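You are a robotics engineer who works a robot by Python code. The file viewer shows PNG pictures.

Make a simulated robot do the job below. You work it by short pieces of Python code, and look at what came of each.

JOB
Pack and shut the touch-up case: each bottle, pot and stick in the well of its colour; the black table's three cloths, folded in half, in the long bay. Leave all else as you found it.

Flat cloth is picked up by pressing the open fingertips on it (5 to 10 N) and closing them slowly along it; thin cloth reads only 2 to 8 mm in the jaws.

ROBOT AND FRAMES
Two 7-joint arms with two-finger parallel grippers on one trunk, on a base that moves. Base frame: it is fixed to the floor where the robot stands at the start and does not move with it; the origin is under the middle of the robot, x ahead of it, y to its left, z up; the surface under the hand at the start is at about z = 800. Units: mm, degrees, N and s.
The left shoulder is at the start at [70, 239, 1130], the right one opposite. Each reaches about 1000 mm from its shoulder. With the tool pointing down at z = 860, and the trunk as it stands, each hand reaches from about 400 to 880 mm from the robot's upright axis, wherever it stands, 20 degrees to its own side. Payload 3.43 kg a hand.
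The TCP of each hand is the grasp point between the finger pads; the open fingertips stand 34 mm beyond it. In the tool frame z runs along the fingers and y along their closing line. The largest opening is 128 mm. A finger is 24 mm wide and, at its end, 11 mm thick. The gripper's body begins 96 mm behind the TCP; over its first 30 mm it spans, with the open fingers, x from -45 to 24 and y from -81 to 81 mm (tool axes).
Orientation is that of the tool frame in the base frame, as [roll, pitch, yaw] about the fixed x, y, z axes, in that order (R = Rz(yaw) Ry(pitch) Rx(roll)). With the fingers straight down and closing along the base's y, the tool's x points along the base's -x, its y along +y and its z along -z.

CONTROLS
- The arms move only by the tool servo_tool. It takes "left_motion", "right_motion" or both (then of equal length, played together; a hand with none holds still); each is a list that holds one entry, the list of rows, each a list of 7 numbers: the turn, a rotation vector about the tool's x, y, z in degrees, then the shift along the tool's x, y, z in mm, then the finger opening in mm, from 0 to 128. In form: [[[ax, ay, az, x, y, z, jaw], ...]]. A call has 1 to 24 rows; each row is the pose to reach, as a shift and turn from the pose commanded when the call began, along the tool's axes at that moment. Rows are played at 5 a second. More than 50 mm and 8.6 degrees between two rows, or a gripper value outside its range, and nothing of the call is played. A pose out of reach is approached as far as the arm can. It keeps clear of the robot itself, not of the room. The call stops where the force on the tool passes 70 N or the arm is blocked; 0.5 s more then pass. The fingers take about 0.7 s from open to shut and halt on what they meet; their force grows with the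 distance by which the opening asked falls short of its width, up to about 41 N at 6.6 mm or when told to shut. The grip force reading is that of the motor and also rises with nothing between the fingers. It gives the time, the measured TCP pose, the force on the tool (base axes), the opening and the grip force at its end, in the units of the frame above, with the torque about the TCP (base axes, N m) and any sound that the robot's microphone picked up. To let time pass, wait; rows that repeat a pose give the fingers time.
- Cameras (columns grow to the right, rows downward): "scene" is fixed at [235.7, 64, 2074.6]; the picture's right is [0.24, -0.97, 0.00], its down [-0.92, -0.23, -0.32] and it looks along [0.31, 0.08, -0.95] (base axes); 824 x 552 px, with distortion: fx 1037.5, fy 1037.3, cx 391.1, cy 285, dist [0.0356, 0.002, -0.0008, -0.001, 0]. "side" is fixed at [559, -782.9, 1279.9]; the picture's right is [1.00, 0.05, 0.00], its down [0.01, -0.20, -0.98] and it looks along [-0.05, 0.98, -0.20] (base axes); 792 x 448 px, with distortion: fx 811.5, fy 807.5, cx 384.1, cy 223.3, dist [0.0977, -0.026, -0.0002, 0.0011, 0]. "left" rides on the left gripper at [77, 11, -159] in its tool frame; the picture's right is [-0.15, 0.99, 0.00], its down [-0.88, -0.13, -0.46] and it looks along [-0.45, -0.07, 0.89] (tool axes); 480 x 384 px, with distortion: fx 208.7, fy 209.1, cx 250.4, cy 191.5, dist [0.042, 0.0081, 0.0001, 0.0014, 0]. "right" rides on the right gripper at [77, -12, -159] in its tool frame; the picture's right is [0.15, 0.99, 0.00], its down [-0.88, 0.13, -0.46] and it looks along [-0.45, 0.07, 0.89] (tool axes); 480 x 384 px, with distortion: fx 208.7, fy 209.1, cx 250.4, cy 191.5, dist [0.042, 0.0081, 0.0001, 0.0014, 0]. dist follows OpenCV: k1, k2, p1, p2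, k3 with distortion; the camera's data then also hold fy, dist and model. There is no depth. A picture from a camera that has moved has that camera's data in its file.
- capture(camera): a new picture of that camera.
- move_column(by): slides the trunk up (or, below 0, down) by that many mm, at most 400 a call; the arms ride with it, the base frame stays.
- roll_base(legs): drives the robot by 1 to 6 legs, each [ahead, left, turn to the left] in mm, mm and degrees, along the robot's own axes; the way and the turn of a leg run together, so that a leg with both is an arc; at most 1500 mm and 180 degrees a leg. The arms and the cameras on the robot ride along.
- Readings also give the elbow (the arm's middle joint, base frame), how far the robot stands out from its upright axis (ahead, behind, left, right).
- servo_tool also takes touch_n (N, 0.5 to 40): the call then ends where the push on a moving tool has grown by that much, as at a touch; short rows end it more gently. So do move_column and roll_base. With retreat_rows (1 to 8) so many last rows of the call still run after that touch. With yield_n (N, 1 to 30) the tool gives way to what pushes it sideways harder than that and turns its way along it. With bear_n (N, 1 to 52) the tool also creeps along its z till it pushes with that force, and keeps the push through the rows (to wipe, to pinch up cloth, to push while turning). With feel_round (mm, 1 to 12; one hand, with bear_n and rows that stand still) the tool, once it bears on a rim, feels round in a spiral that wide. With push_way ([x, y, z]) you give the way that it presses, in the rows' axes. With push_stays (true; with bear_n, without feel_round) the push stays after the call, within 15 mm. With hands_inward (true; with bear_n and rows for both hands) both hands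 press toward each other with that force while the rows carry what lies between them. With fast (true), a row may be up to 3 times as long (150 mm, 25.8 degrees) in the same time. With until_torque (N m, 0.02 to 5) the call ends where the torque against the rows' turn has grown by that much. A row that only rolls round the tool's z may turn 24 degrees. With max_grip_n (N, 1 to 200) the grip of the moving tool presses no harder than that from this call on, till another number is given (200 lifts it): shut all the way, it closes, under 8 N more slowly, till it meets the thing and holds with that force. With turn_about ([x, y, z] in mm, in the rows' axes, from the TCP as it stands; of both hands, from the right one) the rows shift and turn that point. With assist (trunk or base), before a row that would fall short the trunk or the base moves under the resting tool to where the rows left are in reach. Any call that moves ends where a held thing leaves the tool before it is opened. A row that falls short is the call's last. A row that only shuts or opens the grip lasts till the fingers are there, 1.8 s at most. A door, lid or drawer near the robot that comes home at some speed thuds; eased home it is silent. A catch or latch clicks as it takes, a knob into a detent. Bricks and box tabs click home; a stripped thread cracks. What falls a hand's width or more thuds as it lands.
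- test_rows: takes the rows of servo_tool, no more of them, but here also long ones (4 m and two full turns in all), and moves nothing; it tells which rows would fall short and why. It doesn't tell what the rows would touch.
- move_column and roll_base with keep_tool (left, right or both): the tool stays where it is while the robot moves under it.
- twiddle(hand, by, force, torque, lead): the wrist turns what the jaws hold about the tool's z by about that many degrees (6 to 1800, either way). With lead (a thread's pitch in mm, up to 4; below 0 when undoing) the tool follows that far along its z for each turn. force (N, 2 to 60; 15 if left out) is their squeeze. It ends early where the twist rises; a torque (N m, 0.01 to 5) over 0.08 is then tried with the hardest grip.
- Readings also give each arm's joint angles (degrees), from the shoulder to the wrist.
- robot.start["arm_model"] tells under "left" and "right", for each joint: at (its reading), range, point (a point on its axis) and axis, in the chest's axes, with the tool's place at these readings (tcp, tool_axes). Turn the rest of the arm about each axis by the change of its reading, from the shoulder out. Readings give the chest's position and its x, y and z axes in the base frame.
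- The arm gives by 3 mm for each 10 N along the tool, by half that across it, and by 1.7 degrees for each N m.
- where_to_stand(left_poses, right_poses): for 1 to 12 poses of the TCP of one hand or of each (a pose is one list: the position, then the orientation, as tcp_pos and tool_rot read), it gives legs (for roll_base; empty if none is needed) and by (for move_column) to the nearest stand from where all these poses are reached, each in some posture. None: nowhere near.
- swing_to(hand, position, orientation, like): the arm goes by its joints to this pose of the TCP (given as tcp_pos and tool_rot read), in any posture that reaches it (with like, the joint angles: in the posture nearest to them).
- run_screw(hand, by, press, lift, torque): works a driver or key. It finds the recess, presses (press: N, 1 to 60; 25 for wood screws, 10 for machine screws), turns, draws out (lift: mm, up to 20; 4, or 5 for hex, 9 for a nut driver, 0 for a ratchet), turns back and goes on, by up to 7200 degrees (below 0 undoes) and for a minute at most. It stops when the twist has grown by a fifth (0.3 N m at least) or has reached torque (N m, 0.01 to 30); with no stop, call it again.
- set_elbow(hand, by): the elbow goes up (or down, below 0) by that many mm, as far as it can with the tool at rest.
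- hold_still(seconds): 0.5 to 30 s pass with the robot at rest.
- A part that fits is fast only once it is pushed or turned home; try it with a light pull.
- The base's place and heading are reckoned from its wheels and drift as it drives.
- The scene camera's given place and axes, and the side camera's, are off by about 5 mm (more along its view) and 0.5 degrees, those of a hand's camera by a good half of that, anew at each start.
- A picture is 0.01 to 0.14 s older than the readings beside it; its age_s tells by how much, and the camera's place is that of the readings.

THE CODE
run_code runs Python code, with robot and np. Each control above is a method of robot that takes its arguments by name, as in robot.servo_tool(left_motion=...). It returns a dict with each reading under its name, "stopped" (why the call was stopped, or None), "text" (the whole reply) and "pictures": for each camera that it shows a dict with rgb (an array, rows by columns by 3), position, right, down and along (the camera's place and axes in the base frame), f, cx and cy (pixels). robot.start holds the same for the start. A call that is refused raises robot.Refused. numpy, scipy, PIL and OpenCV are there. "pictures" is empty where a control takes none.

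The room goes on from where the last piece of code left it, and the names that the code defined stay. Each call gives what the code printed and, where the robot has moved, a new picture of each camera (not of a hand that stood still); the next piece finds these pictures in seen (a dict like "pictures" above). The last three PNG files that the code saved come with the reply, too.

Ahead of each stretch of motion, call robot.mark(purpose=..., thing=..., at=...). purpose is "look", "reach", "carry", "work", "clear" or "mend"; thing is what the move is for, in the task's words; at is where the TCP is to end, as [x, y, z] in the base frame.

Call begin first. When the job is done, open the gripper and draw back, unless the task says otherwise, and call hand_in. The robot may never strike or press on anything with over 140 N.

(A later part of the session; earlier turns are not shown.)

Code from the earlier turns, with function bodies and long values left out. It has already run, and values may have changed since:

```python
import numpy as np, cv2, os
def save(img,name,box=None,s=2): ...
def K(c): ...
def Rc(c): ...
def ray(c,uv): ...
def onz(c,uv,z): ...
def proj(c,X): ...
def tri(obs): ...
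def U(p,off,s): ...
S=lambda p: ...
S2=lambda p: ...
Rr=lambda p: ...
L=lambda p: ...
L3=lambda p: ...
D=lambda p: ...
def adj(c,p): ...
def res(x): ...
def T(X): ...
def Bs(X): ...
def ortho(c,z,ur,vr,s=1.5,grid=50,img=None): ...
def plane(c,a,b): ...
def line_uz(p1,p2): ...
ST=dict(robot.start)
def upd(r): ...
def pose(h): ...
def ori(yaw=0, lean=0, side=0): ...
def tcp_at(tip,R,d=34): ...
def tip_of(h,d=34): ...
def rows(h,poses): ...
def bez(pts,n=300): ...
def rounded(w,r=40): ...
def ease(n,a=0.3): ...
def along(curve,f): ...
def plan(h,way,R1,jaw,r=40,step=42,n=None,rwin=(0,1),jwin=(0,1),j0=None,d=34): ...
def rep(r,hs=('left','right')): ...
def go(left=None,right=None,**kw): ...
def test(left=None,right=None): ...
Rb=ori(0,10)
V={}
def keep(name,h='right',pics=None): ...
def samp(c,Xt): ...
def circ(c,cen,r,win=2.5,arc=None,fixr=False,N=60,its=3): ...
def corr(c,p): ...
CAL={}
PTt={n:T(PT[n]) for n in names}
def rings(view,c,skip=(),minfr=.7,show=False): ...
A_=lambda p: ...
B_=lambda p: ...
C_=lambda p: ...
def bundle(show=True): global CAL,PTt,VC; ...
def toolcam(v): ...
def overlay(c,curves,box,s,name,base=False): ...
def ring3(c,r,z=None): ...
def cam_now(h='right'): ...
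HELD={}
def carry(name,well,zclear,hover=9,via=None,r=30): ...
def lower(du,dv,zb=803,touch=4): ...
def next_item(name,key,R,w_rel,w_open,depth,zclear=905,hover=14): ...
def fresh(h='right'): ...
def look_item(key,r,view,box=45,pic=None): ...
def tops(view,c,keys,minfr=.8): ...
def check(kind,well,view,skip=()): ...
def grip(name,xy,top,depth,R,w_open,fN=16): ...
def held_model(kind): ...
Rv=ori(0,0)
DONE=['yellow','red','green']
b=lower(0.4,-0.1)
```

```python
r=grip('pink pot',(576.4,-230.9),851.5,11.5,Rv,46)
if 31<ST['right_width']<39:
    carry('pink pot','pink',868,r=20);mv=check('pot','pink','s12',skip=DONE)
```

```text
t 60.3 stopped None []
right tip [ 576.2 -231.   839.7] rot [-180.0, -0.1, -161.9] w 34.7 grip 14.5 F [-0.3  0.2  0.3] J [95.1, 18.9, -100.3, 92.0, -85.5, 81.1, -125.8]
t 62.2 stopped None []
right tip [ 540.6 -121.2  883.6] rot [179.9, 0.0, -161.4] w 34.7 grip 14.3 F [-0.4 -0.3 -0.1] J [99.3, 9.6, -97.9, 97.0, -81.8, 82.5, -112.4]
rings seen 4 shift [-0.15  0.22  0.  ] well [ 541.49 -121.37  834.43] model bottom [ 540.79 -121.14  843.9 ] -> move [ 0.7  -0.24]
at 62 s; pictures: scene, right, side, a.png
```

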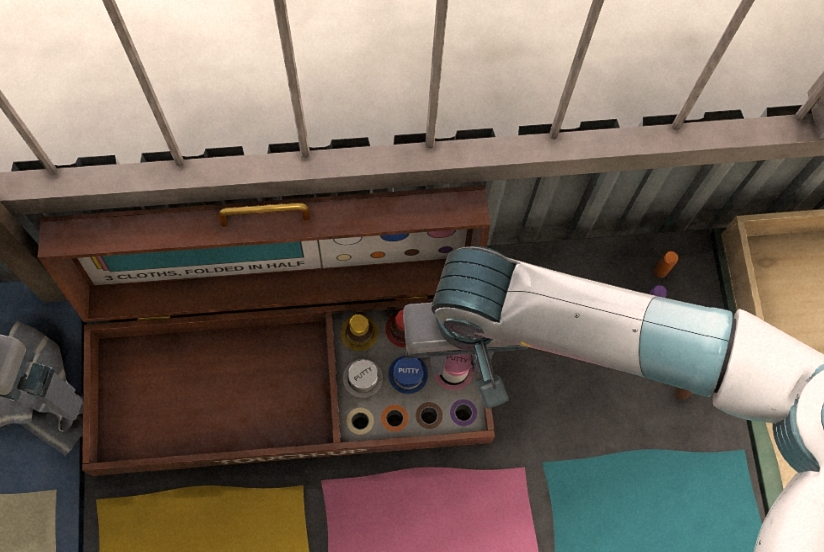

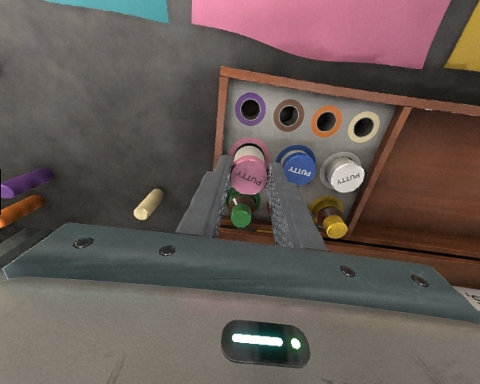

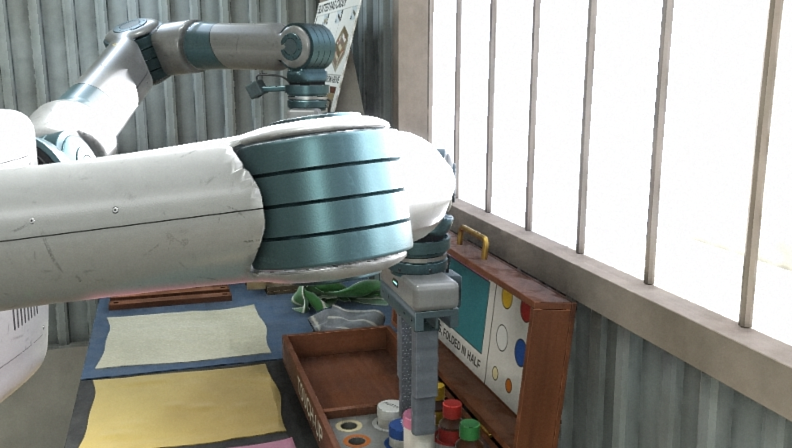

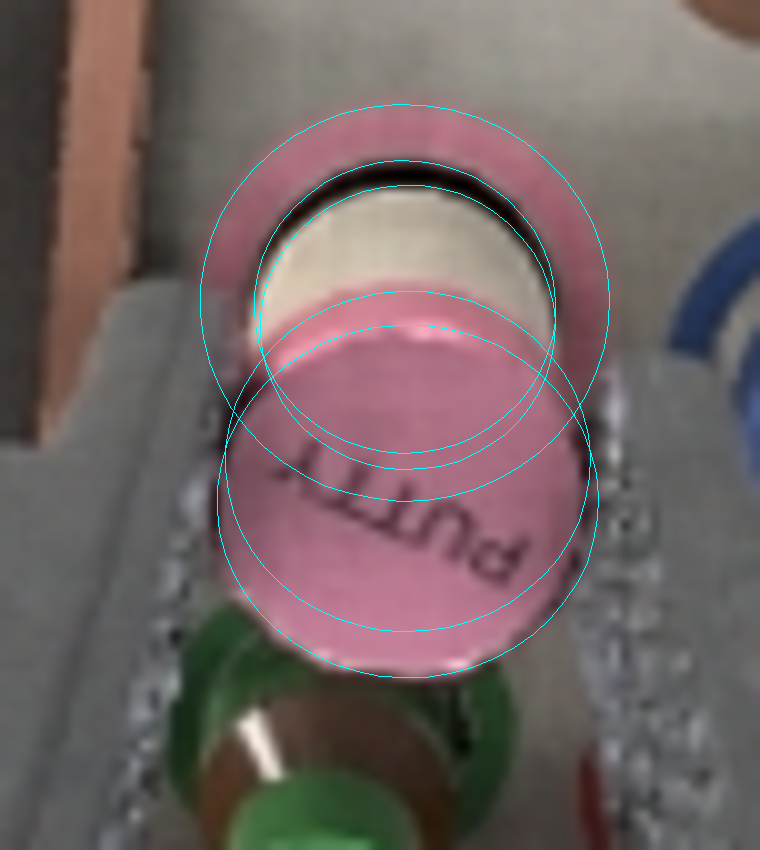

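```python
b=lower(0.7,0.1)
def next_item(name,key,R,w_rel,w_open,depth,zclear=905,hover=14,via=None):
    p,R0=pose('right');t=tip_of('right')
    robot.mark(purpose="clear",thing=HELD['name'],at=list(p))
    go(right=[(p,R0,w_rel)])
    it=PTt['t_'+key];zt=T(R.apply([0,0,1]));o=zt[:2]/-zt[2]*depth/2
    end=np.array([it[0]+o[0],it[1]+o[1],it[2]+hover])
    robot.mark(purpose="reach",thing=name,at=list(tcp_at(np.r_[end[:2],it[2]-depth],R)))
    way=[(t[0],t[1],zclear)]+([(via[0],via[1],zclear)] if via else [])+[(end[0],end[1],zclear),end]
    ps=plan('right',way,R,w_open,r=[22]+([70] if via else [])+[22],rwin=(.15,.8),jwin=(.2,.9),j0=w_rel,step=45)
    return go(right=ps)
if b[2]<808:
    DONE.append('pink')
    next_item('cream stick','cream',Rb,43,34,14,zclear=892,via=(556,-200))
    ce,e,fr=look_item('cream',9,'s13')
```

```text
t 64.8 stopped stopped in row 9 (right hand): the force on the tool changed by as much as was asked; the commanded pose now lies on the row's line, as far along as the tool got []
right tip [ 541.4 -121.8  845.7] rot [179.9, 0.0, -161.4] w 34.7 grip 14.9 F [-0.2 -0.3  0.4] J [96.2, 9.5, -99.7, 96.9, -85.1, 80.5, -112.1]
bottom [ 541.6 -121.8  806. ]
t 65.5 stopped None []
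right tip [ 541.6 -121.4  845.7] rot [180.0, 0.0, -161.9] w 42.8 grip 0.1 F [-0.3 -0.2  0.3] J [96.2, 9.4, -99.8, 96.8, -85.0, 80.5, -111.6]
t 67.4 stopped None []
right tip [ 627.7 -244.4  868.6] rot [179.9, 9.9, -161.6] w 35.6 grip 0.1 F [-0.2  0.4  0.7] J [97.1, 20.0, -99.4, 91.1, -91.5, 76.6, -126.7]
cream prior [ 626.3 -243.7  854.1] fit [ 626.1 -243.4  854.1] 8.95 0.27 0.7
at 67 s; pictures: scene, right, side, a.png
```

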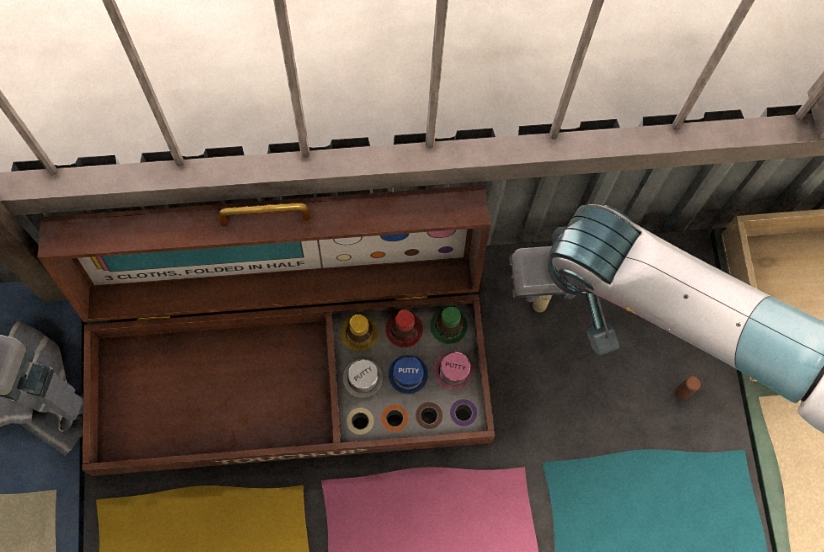

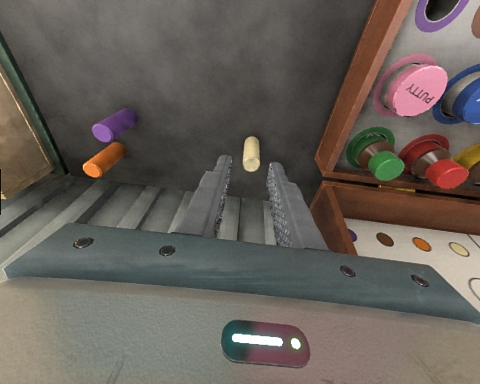

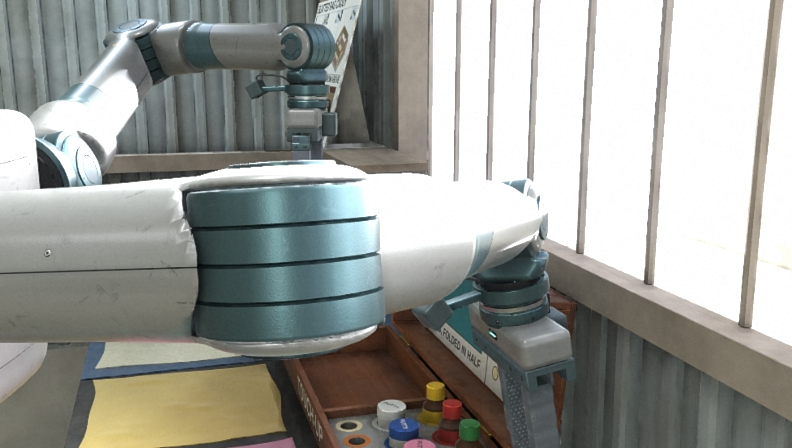

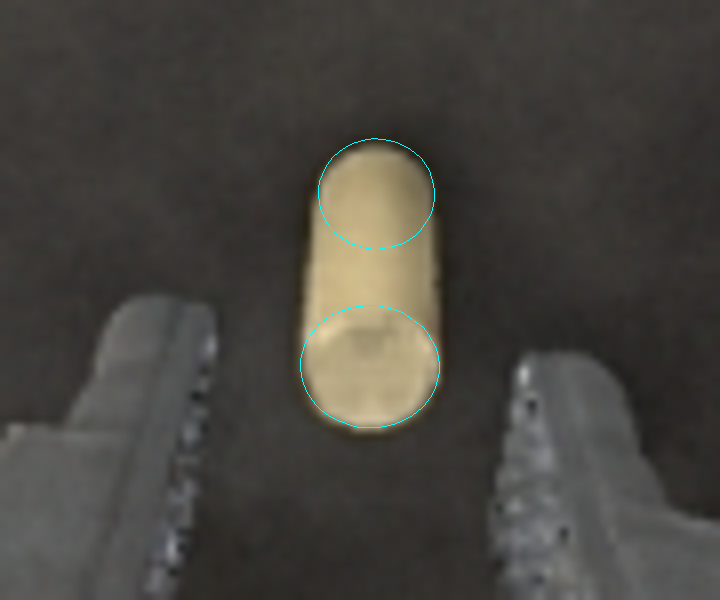

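```python
r=grip('cream stick',(626.5,-243.5),854.2,14,Rb,29,fN=12)
if 14<ST['right_width']<21:
    carry('cream stick','cream',882,r=22);mv=check('stick','cream','s14',skip=DONE)
```

```text
t 69.3 stopped None []
right tip [ 628.1 -243.1  839.6] rot [-179.9, 10.3, -161.6] w 17.0 grip 9.0 F [-0.3 -0.1  0.6] J [94.9, 19.7, -100.6, 91.3, -94.2, 74.8, -125.7]
t 72.7 stopped None []
right tip [489.8  -2.  882.9] rot [-179.9, 10.0, -161.8] w 17.0 grip 9.0 F [-0.4  0.   0.5] J [101.7, -2.2, -97.7, 107.4, -91.6, 79.0, -88.2]
rings seen 3 shift [ 0.06 -0.18  0.  ] well [488.53  -2.79 834.41] model bottom [487.93  -2.06 843.28] -> move [ 0.6  -0.73]
at 73 s; pictures: scene, right, side, a.png, b.png
```

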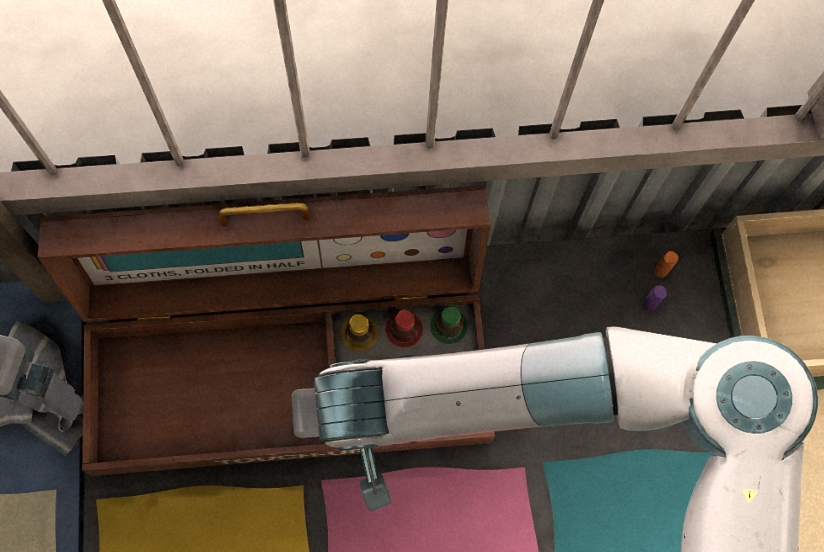

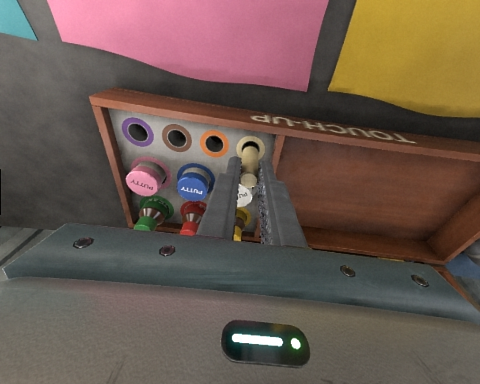

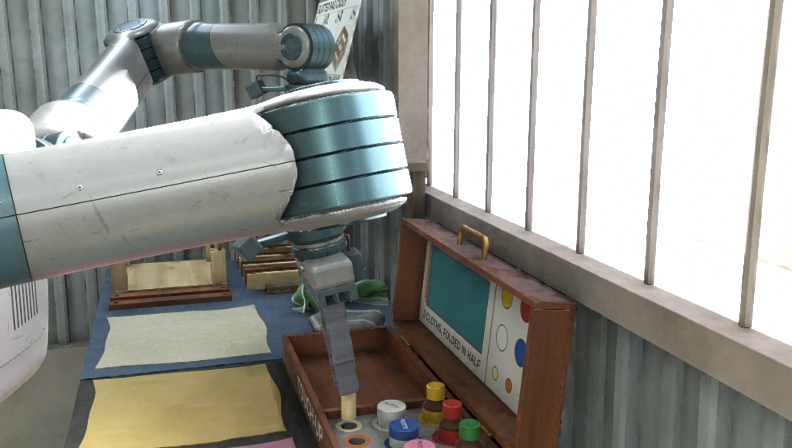

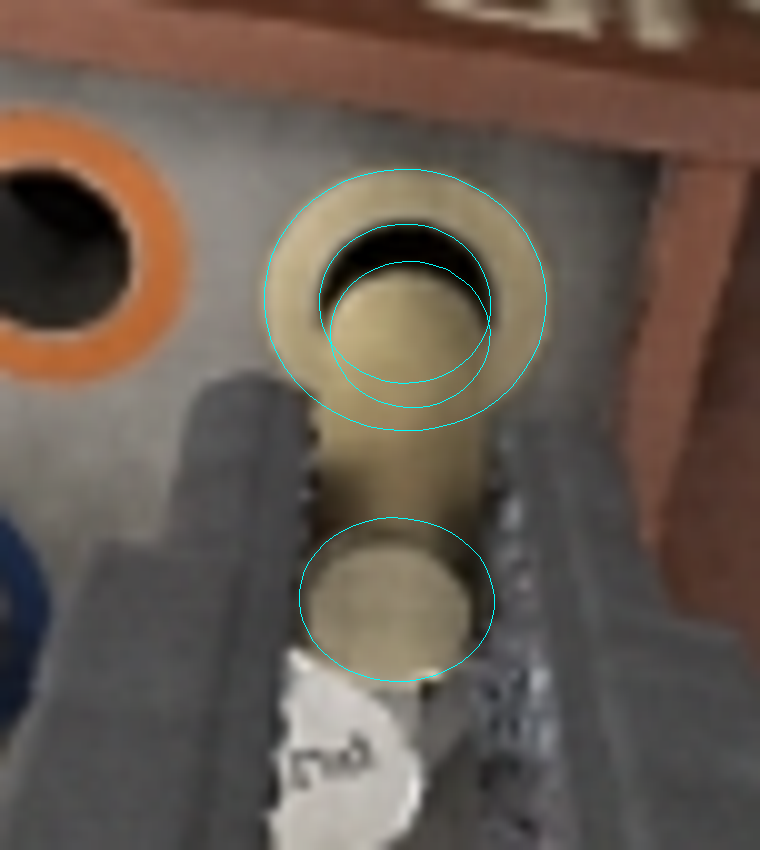

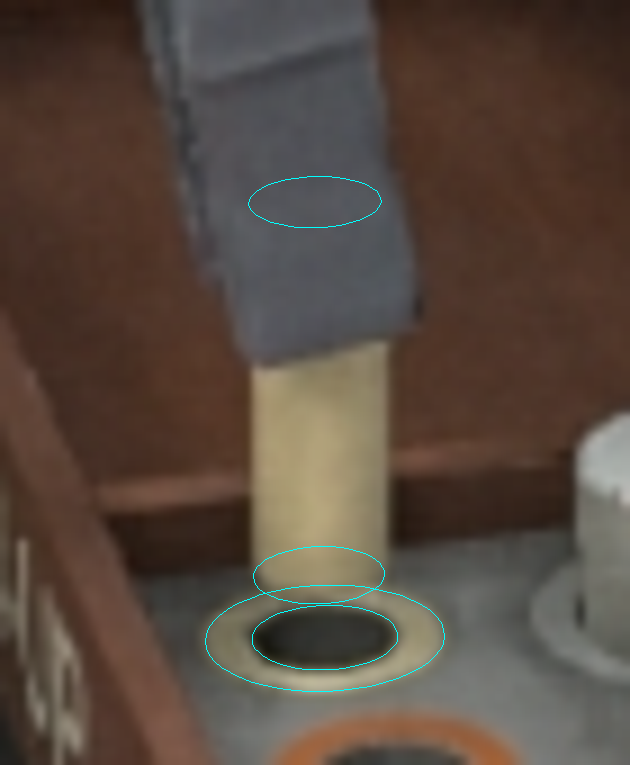

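```python
b=lower(0.4,-0.5)
if b[2]<808:
    DONE.append('cream')
    next_item('orange stick','orange',Rb,25,34,14,zclear=892)
    ce,e,fr=look_item('orange',9,'s15')
```

```text
t 75.3 stopped stopped in row 9 (right hand): the force on the tool changed by as much as was asked; the commanded pose now lies on the row's line, as far along as the tool got []
right tip [490.7  -2.3 845.5] rot [180.0, 10.0, -161.8] w 17.0 grip 9.1 F [-0.8  0.8  1.4] J [98.6, -2.7, -100.6, 107.3, -95.4, 77.2, -87.3]
bottom [488.9  -2.3 805.9]
t 75.9 stopped None []
right tip [490.9  -2.8 845.5] rot [-179.9, 10.0, -161.8] w 25.1 grip 0.1 F [-0.7  0.5  0.9] J [98.6, -2.7, -100.6, 107.2, -95.3, 77.3, -87.4]
t 79.4 stopped None []
right tip [ 663.2 -406.9  867.3] rot [179.9, 9.9, -161.5] w 34.0 grip 0.1 F [-0.5  0.3  0.7] J [95.7, 29.1, -99.1, 77.2, -88.7, 76.1, -150.3]
orange prior [ 660.5 -407.4  854.1] fit [ 660.7 -407.1  854.1] 8.87 0.23 0.95
at 79 s; pictures: scene, right, side, a.png
```

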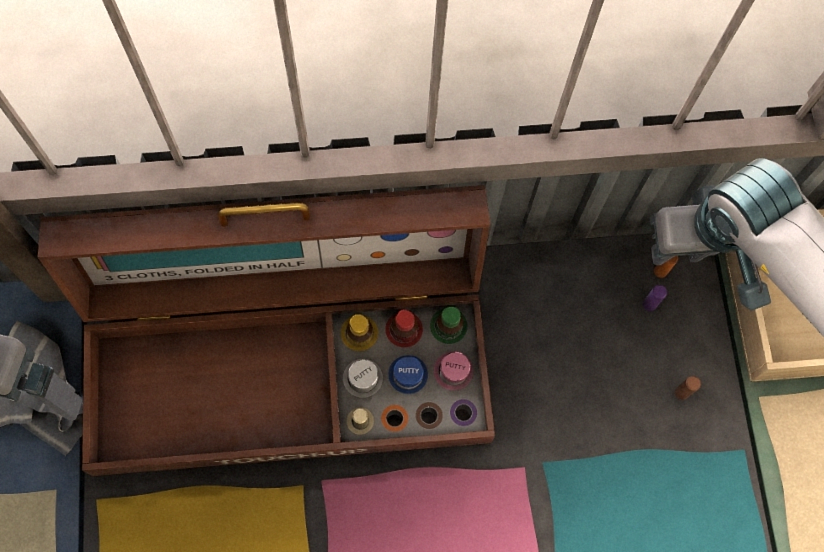

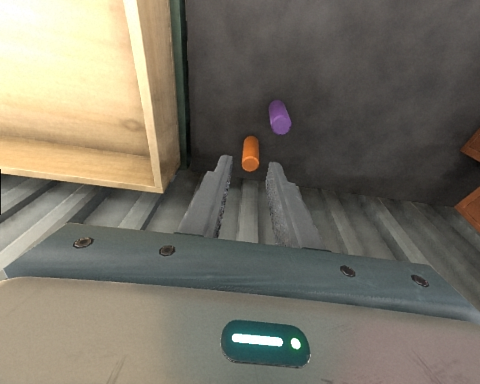

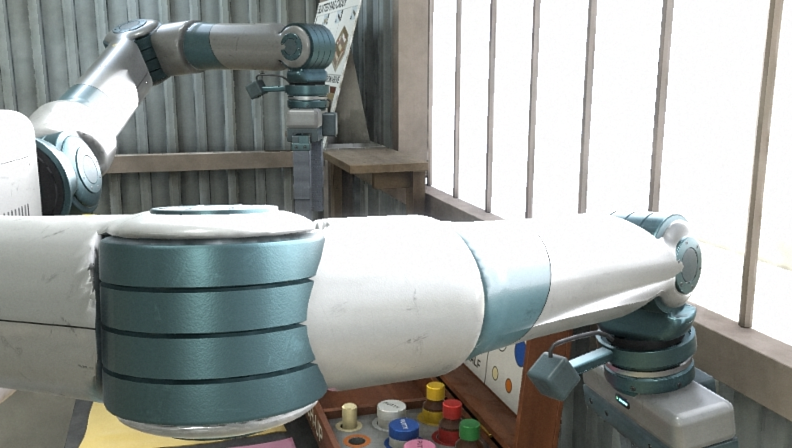

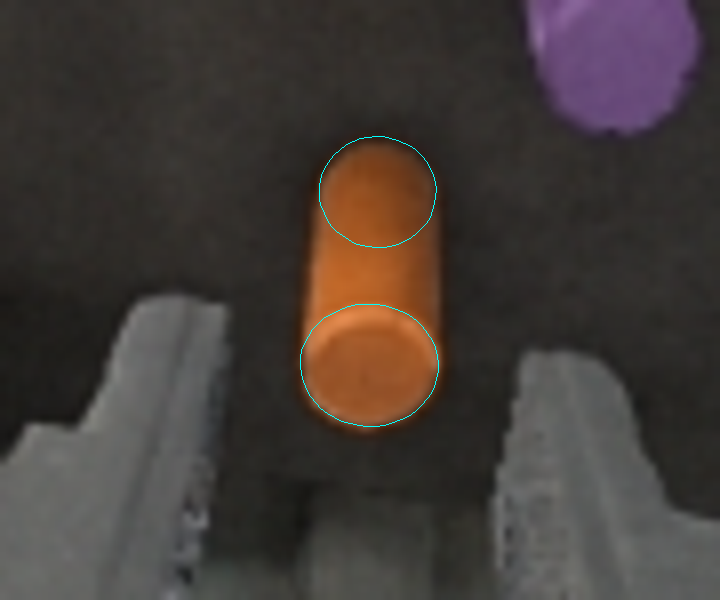

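```python
r=grip('orange stick',(661.2,-407.2),854.2,14,Rb,29,fN=12)
if 14<ST['right_width']<21:
    carry('orange stick','orange',882,r=22);mv=check('stick','orange','s16',skip=DONE)
```

```text
t 81.5 stopped None []
right tip [ 662.3 -407.6  840.2] rot [-179.8, 10.2, -161.6] w 17.2 grip 10.8 F [-0.5  0.2  0.9] J [93.7, 29.3, -99.8, 77.8, -90.7, 73.9, -149.3]
t 85.7 stopped None []
right tip [490.2 -44.6 884.9] rot [179.6, 9.6, -161.7] w 17.2 grip 10.8 F [-0.5  0.5  0.7] J [101.9, 3.7, -98.3, 110.9, -91.4, 78.1, -90.7]
rings seen 2 shift [-0.06 -0.13  0.  ] well [488.48 -44.77 834.38] model bottom [488.72 -44.29 844.66] -> move [-0.24 -0.48]
at 86 s; pictures: scene, right, side, a.png, b.png
```

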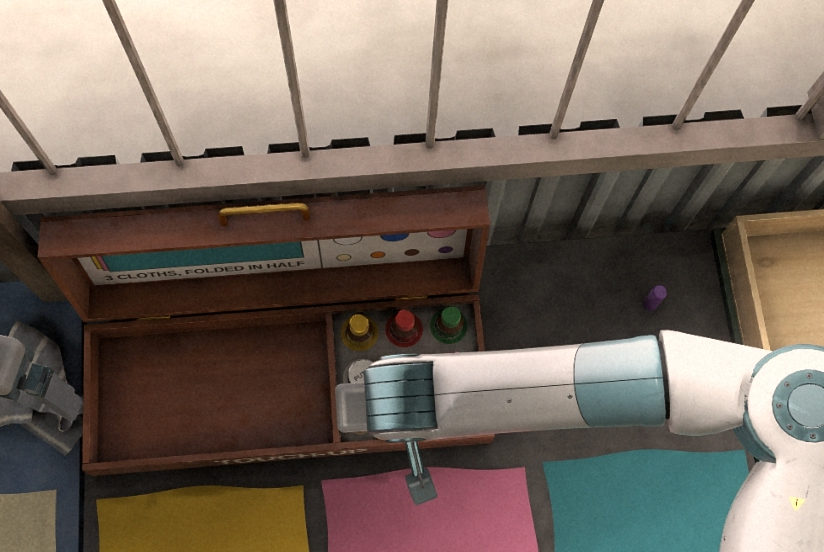

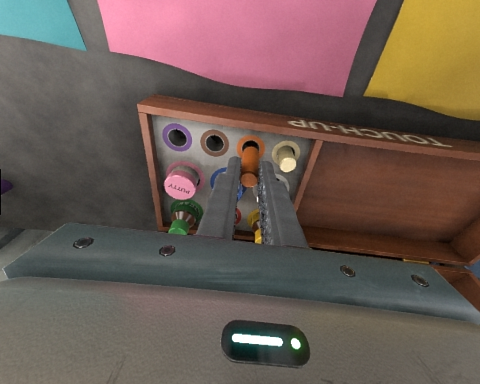

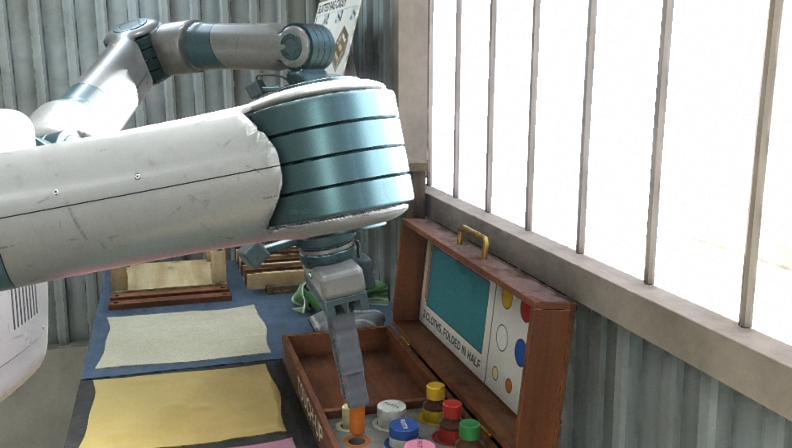

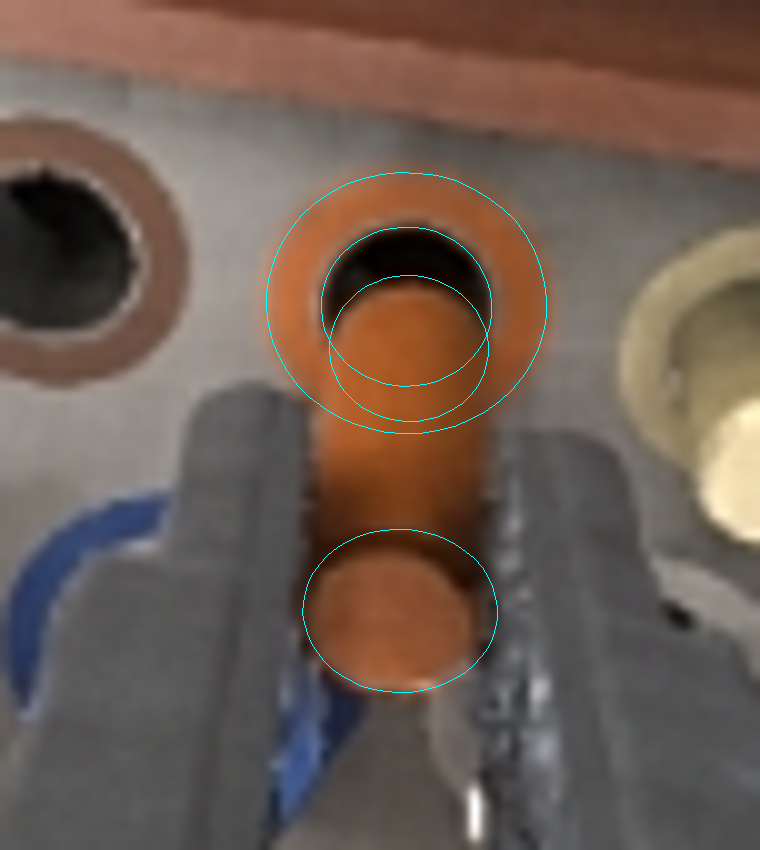

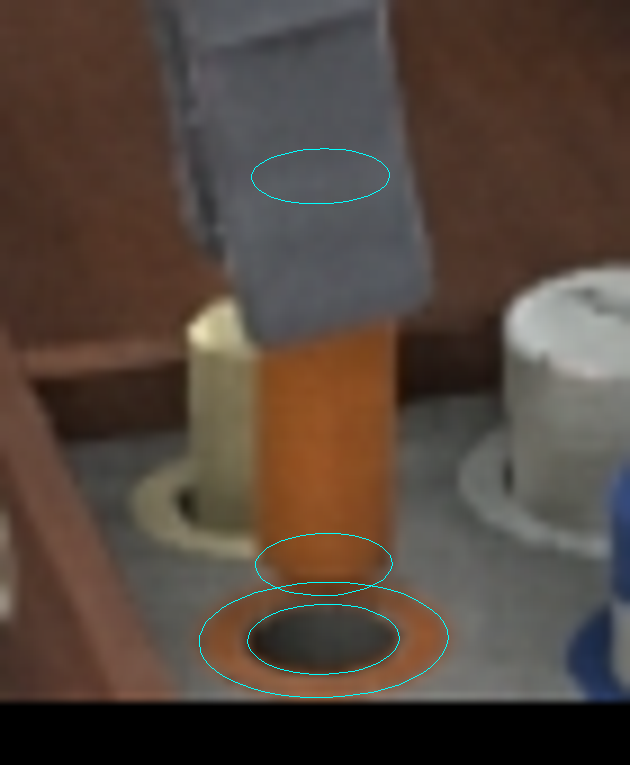

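```python
b=lower(-0.5,-0.3)
if b[2]<808:
    DONE.append('orange')
    next_item('brown stick','brown',Rb,25,34,14,zclear=884)
    ce,e,fr=look_item('brown',9,'s17')
```

```text
t 88.4 stopped stopped in row 9 (right hand): the force on the tool changed by as much as was asked; the commanded pose now lies on the row's line, as far along as the tool got []
right tip [490.  -44.9 846.1] rot [-179.8, 10.0, -161.6] w 17.0 grip 10.8 F [0.3 0.2 1.2] J [98.9, 2.8, -101.4, 111.1, -96.0, 76.7, -89.0]
bottom [488.8 -44.9 805.9]
t 88.9 stopped None []
right tip [490.2 -44.2 846.1] rot [-179.8, 9.9, -161.6] w 25.1 grip 0.1 F [-0.3 -0.1  0.9] J [98.9, 2.7, -101.4, 111.0, -95.9, 76.8, -89.1]
t 92.2 stopped None []
right tip [ 497.6 -407.8  868.1] rot [-179.8, 10.2, -161.7] w 35.2 grip 0.1 F [-0.2  0.8  0.7] J [101.3, 47.4, -104.2, 113.2, -93.1, 74.7, -132.1]
brown prior [ 498.4 -406.8  854.1] fit [ 499.7 -407.   854.1] 7.73 0.19 0.97
at 92 s; pictures: scene, right, side, a.png
```

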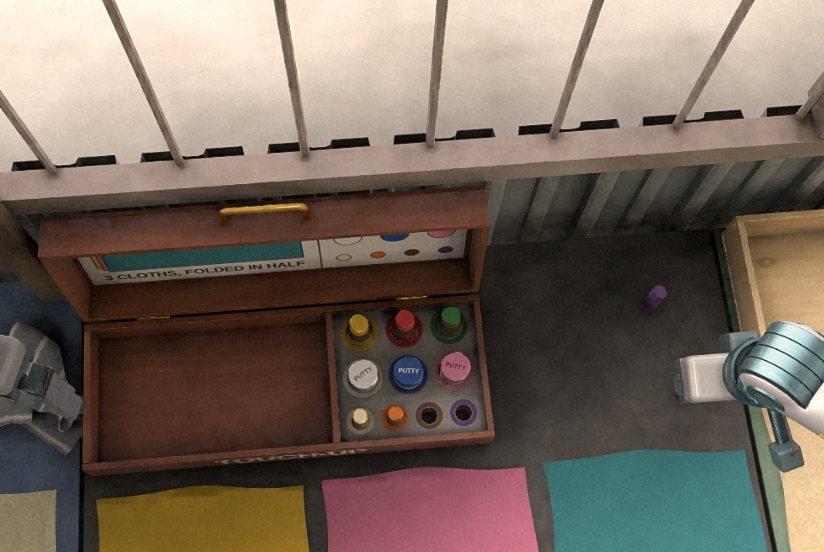

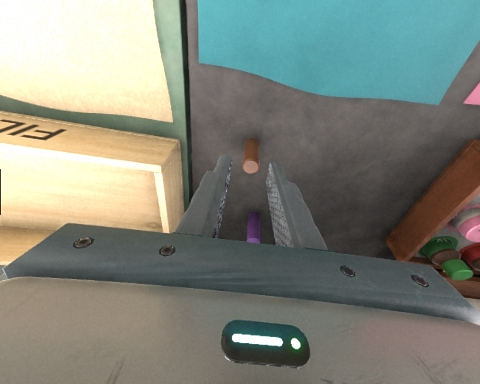

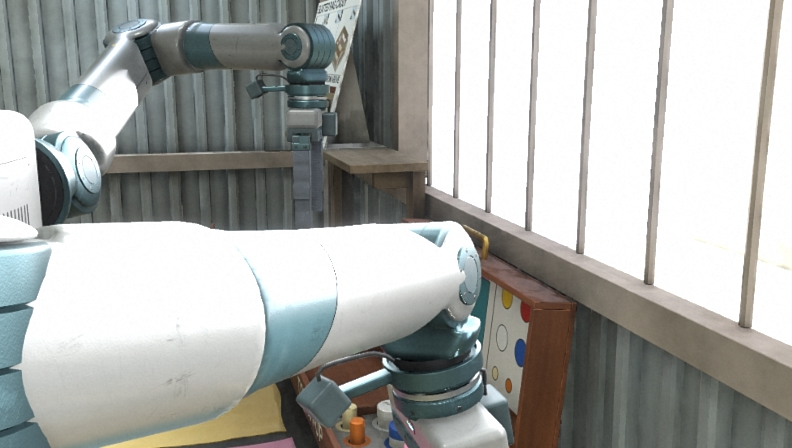

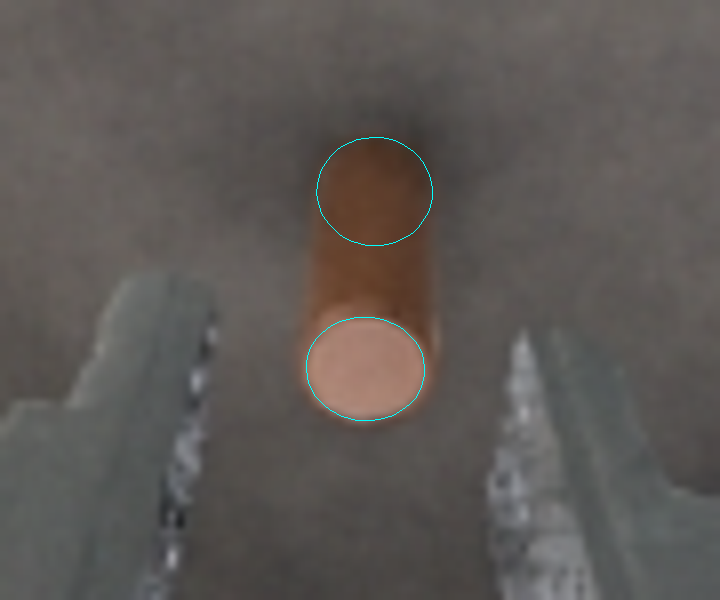

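```python
r=grip('brown stick',(499.0,-406.9),854.2,14,Rb,29,fN=12)
if 14<ST['right_width']<21:
    carry('brown stick','brown',868,r=20);mv=check('stick','brown','s18',skip=DONE)
```

```text
t 94.0 stopped None []
right tip [ 500.4 -406.   840.1] rot [179.7, 10.0, -161.8] w 17.2 grip 10.0 F [-0.7  0.3  1. ] J [98.4, 46.9, -104.8, 112.4, -95.4, 72.8, -131.9]
t 97.5 stopped None []
right tip [490.5 -86.9 883.7] rot [180.0, 10.0, -161.8] w 17.0 grip 10.4 F [-0.7 -0.5  0.6] J [102.2, 9.0, -99.4, 114.1, -92.3, 77.6, -92.7]
rings seen 1 shift [ 0.11 -0.1   0.  ] well [488.69 -86.7  834.4 ] model bottom [489.17 -86.87 843.6 ] -> move [-0.49  0.17]
at 97 s; pictures: scene, right, side, a.png, b.png
```

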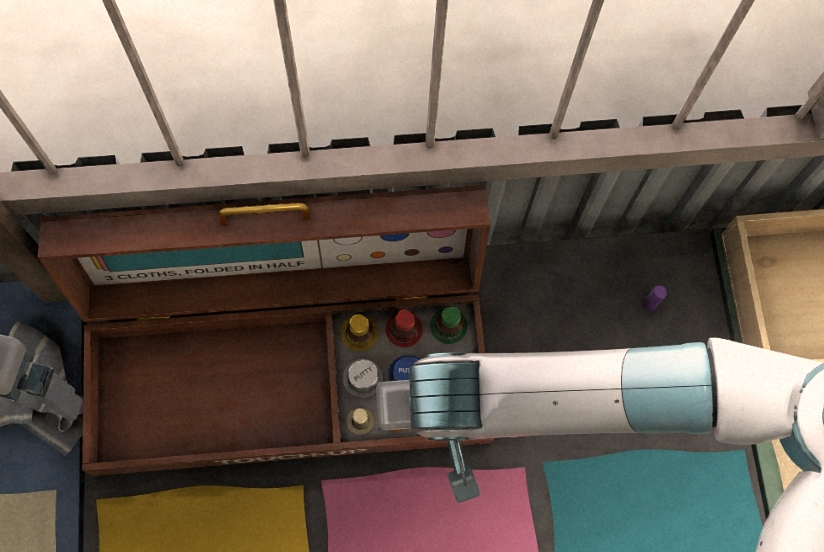

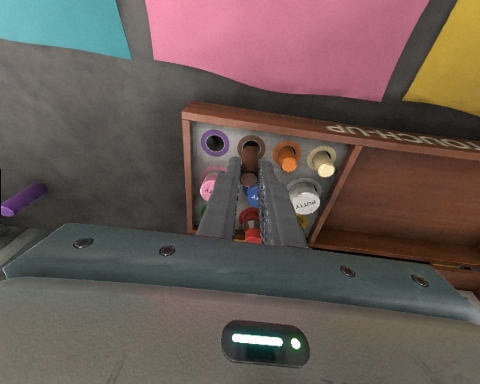

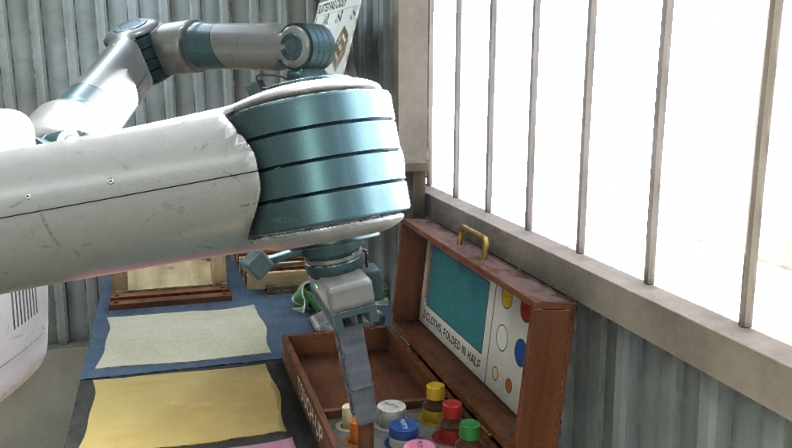

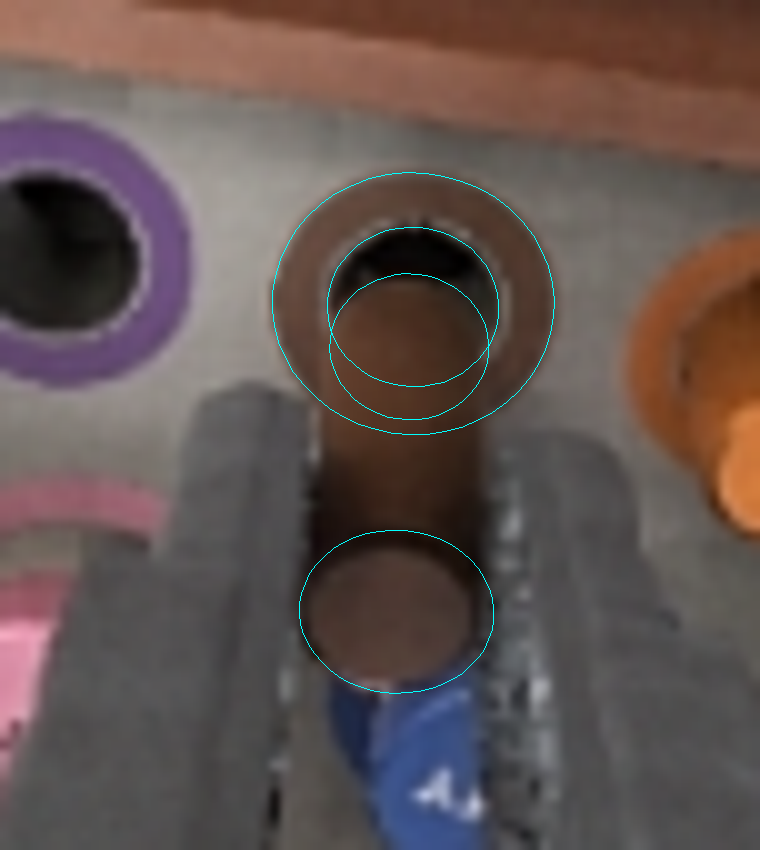

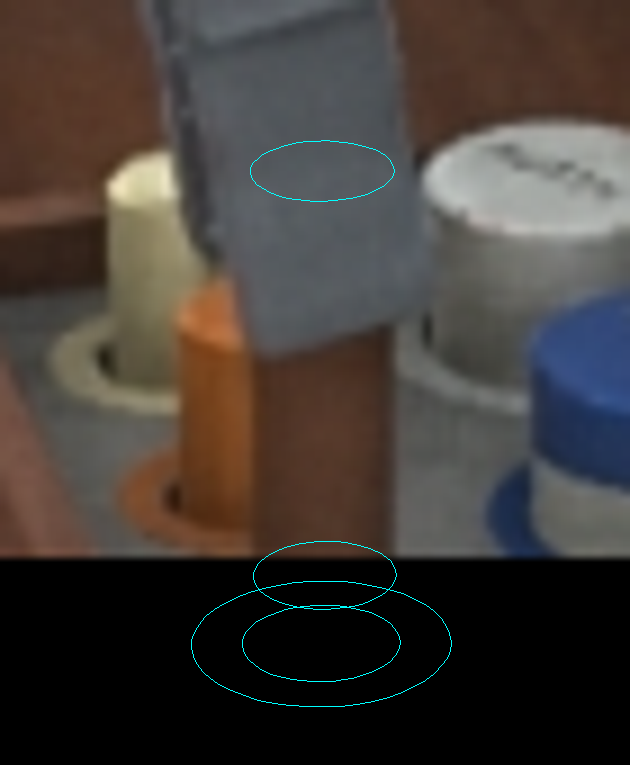

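```python
b=lower(-0.3,0.4)
if b[2]<808:
    DONE.append('brown')
    next_item('purple stick','purple',Rb,25,34,14,zclear=884)
    ce,e,fr=look_item('purple',9,'s19')
```

```text
t 100.1 stopped stopped in row 9 (right hand): the force on the tool changed by as much as was asked; the commanded pose now lies on the row's line, as far along as the tool got []
right tip [490.5 -86.1 845.9] rot [180.0, 10.0, -161.8] w 17.0 grip 10.3 F [-0.5  0.3  0.6] J [99.5, 8.3, -102.6, 114.1, -96.4, 75.4, -91.3]
bottom [489.1 -86.1 805.8]
t 100.6 stopped None []
right tip [490.6 -86.5 845.9] rot [180.0, 9.9, -161.8] w 25.1 grip 0.0 F [-0.8  0.3  0.4] J [99.5, 8.3, -102.6, 114.1, -96.3, 75.4, -91.4]
t 103.3 stopped None []
right tip [ 618.2 -386.1  868.6] rot [-179.8, 10.3, -161.6] w 34.0 grip 0.0 F [-1.2  0.6  0.4] J [98.2, 33.1, -101.9, 90.0, -89.9, 74.5, -141.2]
purple prior [ 617.  -385.8  854.2] fit [ 618.2 -385.7  854.2] 7.95 0.26 0.77
at 103 s; pictures: scene, right, side, a.png
```

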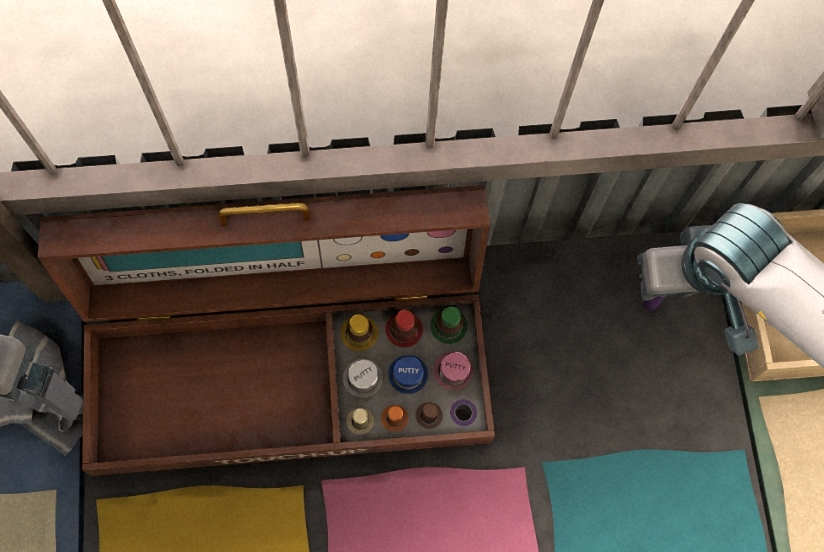

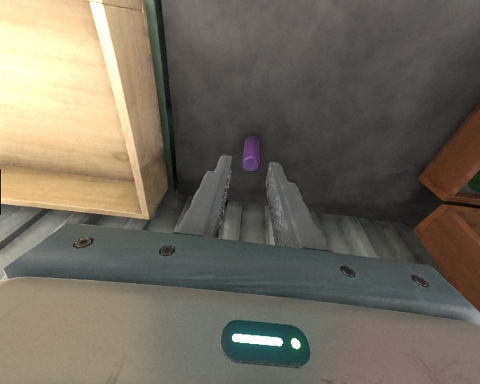

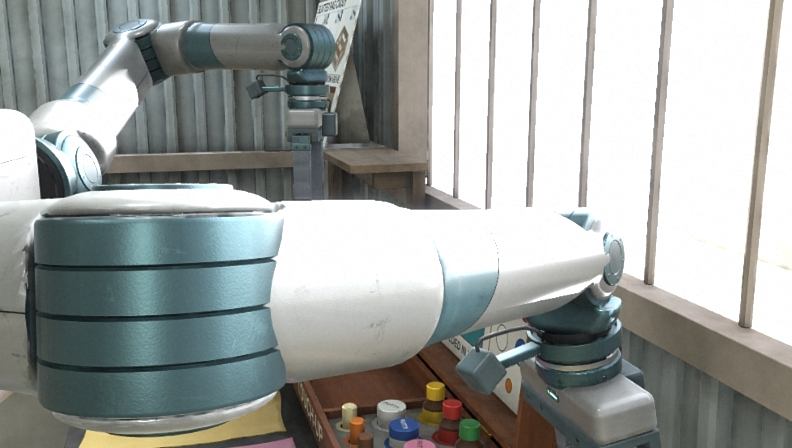

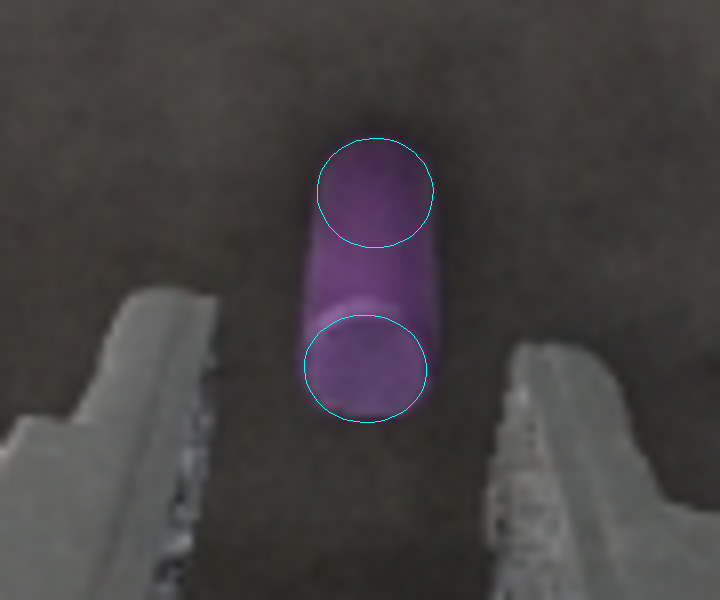

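```python
r=grip('purple stick',(617.4,-385.7),854.2,14,Rb,29,fN=12)
if 14<ST['right_width']<21:
    carry('purple stick','purple',868,r=20);mv=check('stick','purple','s20',skip=DONE)
    c=corr(V['s20']['cam'],CAL['right']);print(circ(c,PTt['w_purple'],16.4,arc=(100,260),fixr=True))
```

```text
t 105.4 stopped None []
right tip [ 618.9 -384.9  840.4] rot [179.9, 9.9, -161.7] w 17.0 grip 11.3 F [-0.5  0.4  0.4] J [96.2, 32.6, -103.4, 89.3, -90.8, 72.1, -141.2]
t 108.6 stopped None []
right tip [ 489.7 -128.8  883.9] rot [179.9, 9.9, -161.7] w 17.0 grip 11.3 F [-0.3  0.5  0.6] J [102.6, 14.6, -100.6, 116.6, -92.4, 76.7, -96.0]
rings seen 0 shift [0. 0. 0.] well [ 488.62 -128.61  834.39] model bottom [ 488.19 -128.7   843.5 ] -> move [0.44 0.09]
(array([ 488.4, -128.8,  834.4]), 16.4, 0.09698832721063985, np.float64(1.0))
at 109 s; pictures: scene, right, side, a.png
```

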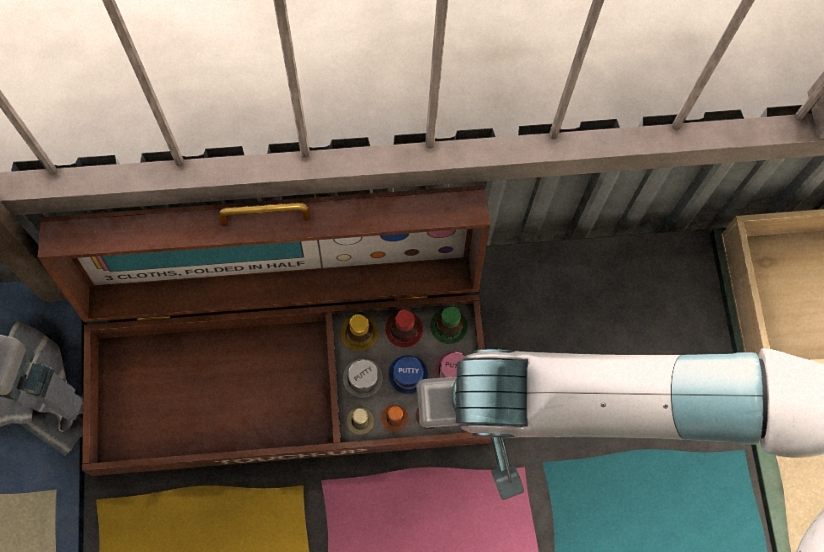

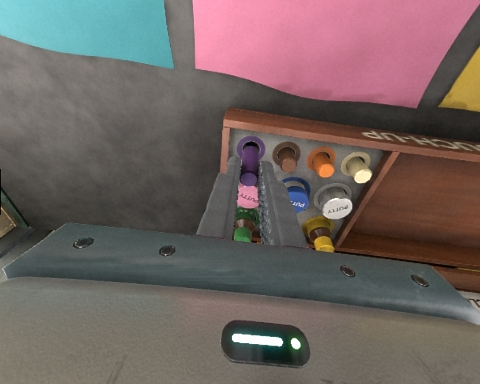

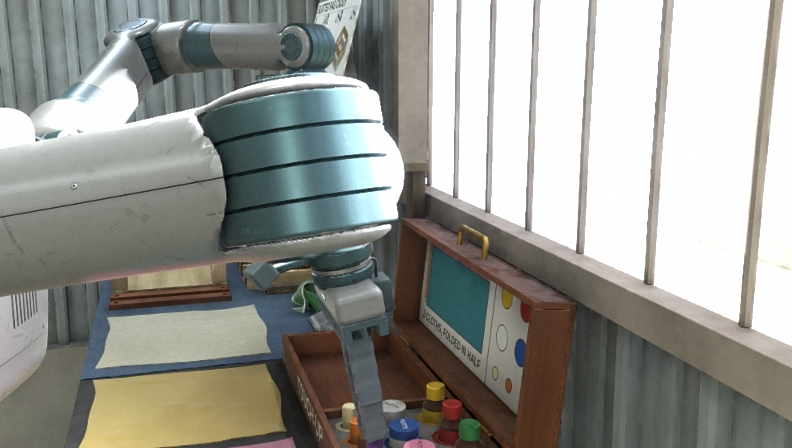

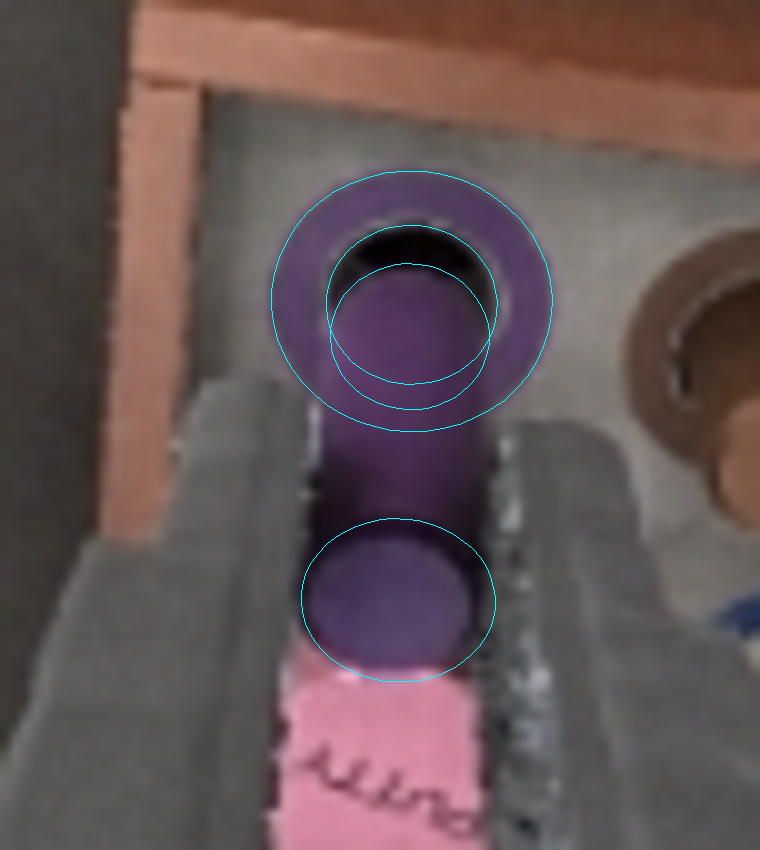

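```python
b=lower(0.3,0.1)
if b[2]<808:
    DONE.append('purple');p,R0=pose('right')
    robot.mark(purpose="clear",thing='purple stick',at=list(p))
    r=go(right=[(p,R0,25)]);print(r['text'])
```

```text
t 111.2 stopped stopped in row 9 (right hand): the force on the tool changed by as much as was asked; the commanded pose now lies on the row's line, as far along as the tool got []
right tip [ 490.5 -129.2  846.3] rot [179.9, 10.3, -161.7] w 17.0 grip 11.3 F [ 0.3 -0.1  1.1] J [100.1, 14.1, -103.7, 116.8, -96.9, 74.4, -94.5]
bottom [ 489.1 -129.2  805.9]
t 111.5 stopped None []
right tip [ 490.5 -128.7  846.3] rot [-180.0, 10.2, -161.7] w 25.1 grip 0.0 F [-0.3 -0.   0.9] J [100.1, 14.0, -103.7, 116.7, -96.8, 74.4, -94.5]
t: 111.5
left_tcp_pos: [375.0, 494.8, 1063.4]
left_tool_rot: [-179.8, 0.1, 179.9]
left_wrist_force: [-0.1, 0.7, 0.2]
left_mean force: [-0.14, 0.68, 0.23]
left_ft_torque: [-0.12, -0.02, -0.01]
left_width: 128.1
left_finger_force: 0.0
left_joint angles: [13.4, 112.0, -0.6, 123.1, 115.2, -89.0, 30.1]
left_elbow: [65.0, 637.0, 1292.0]
right_tcp_pos: [500.4, 29.9, 879.8]
right_tool_rot: [-180.0, 10.2, -161.7]
right_wrist_force: [-0.3, -0.1, 0.9]
right_mean force: [-0.35, -0.11, 0.84]
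right_ft_torque: [0.06, -0.06, 0.0]
right_width: 25.1
right_finger_force: 0.0
right_joint angles: [100.1, 14.0, -103.7, 116.7, -96.8, 74.4, -94.5]
right_elbow: [488.0, -312.0, 1195.0]
right joints allow a turn about the tool's z of: [270.0, -70.0]
trunk travel left (down, up): [-609.0, 331.0]
robot x, y, heading: [0.5, -0.5, -0.2]
stands out: [560.0, 300.0, 720.0, 380.0]
chest position: [3.4, 2.1, 1128.4]
chest axes: [[1.0, 0.0, -0.003], [0.0, 1.0, -0.0018], [0.003, 0.0018, 1.0]]
at 112 s; pictures: scene, right, side
```

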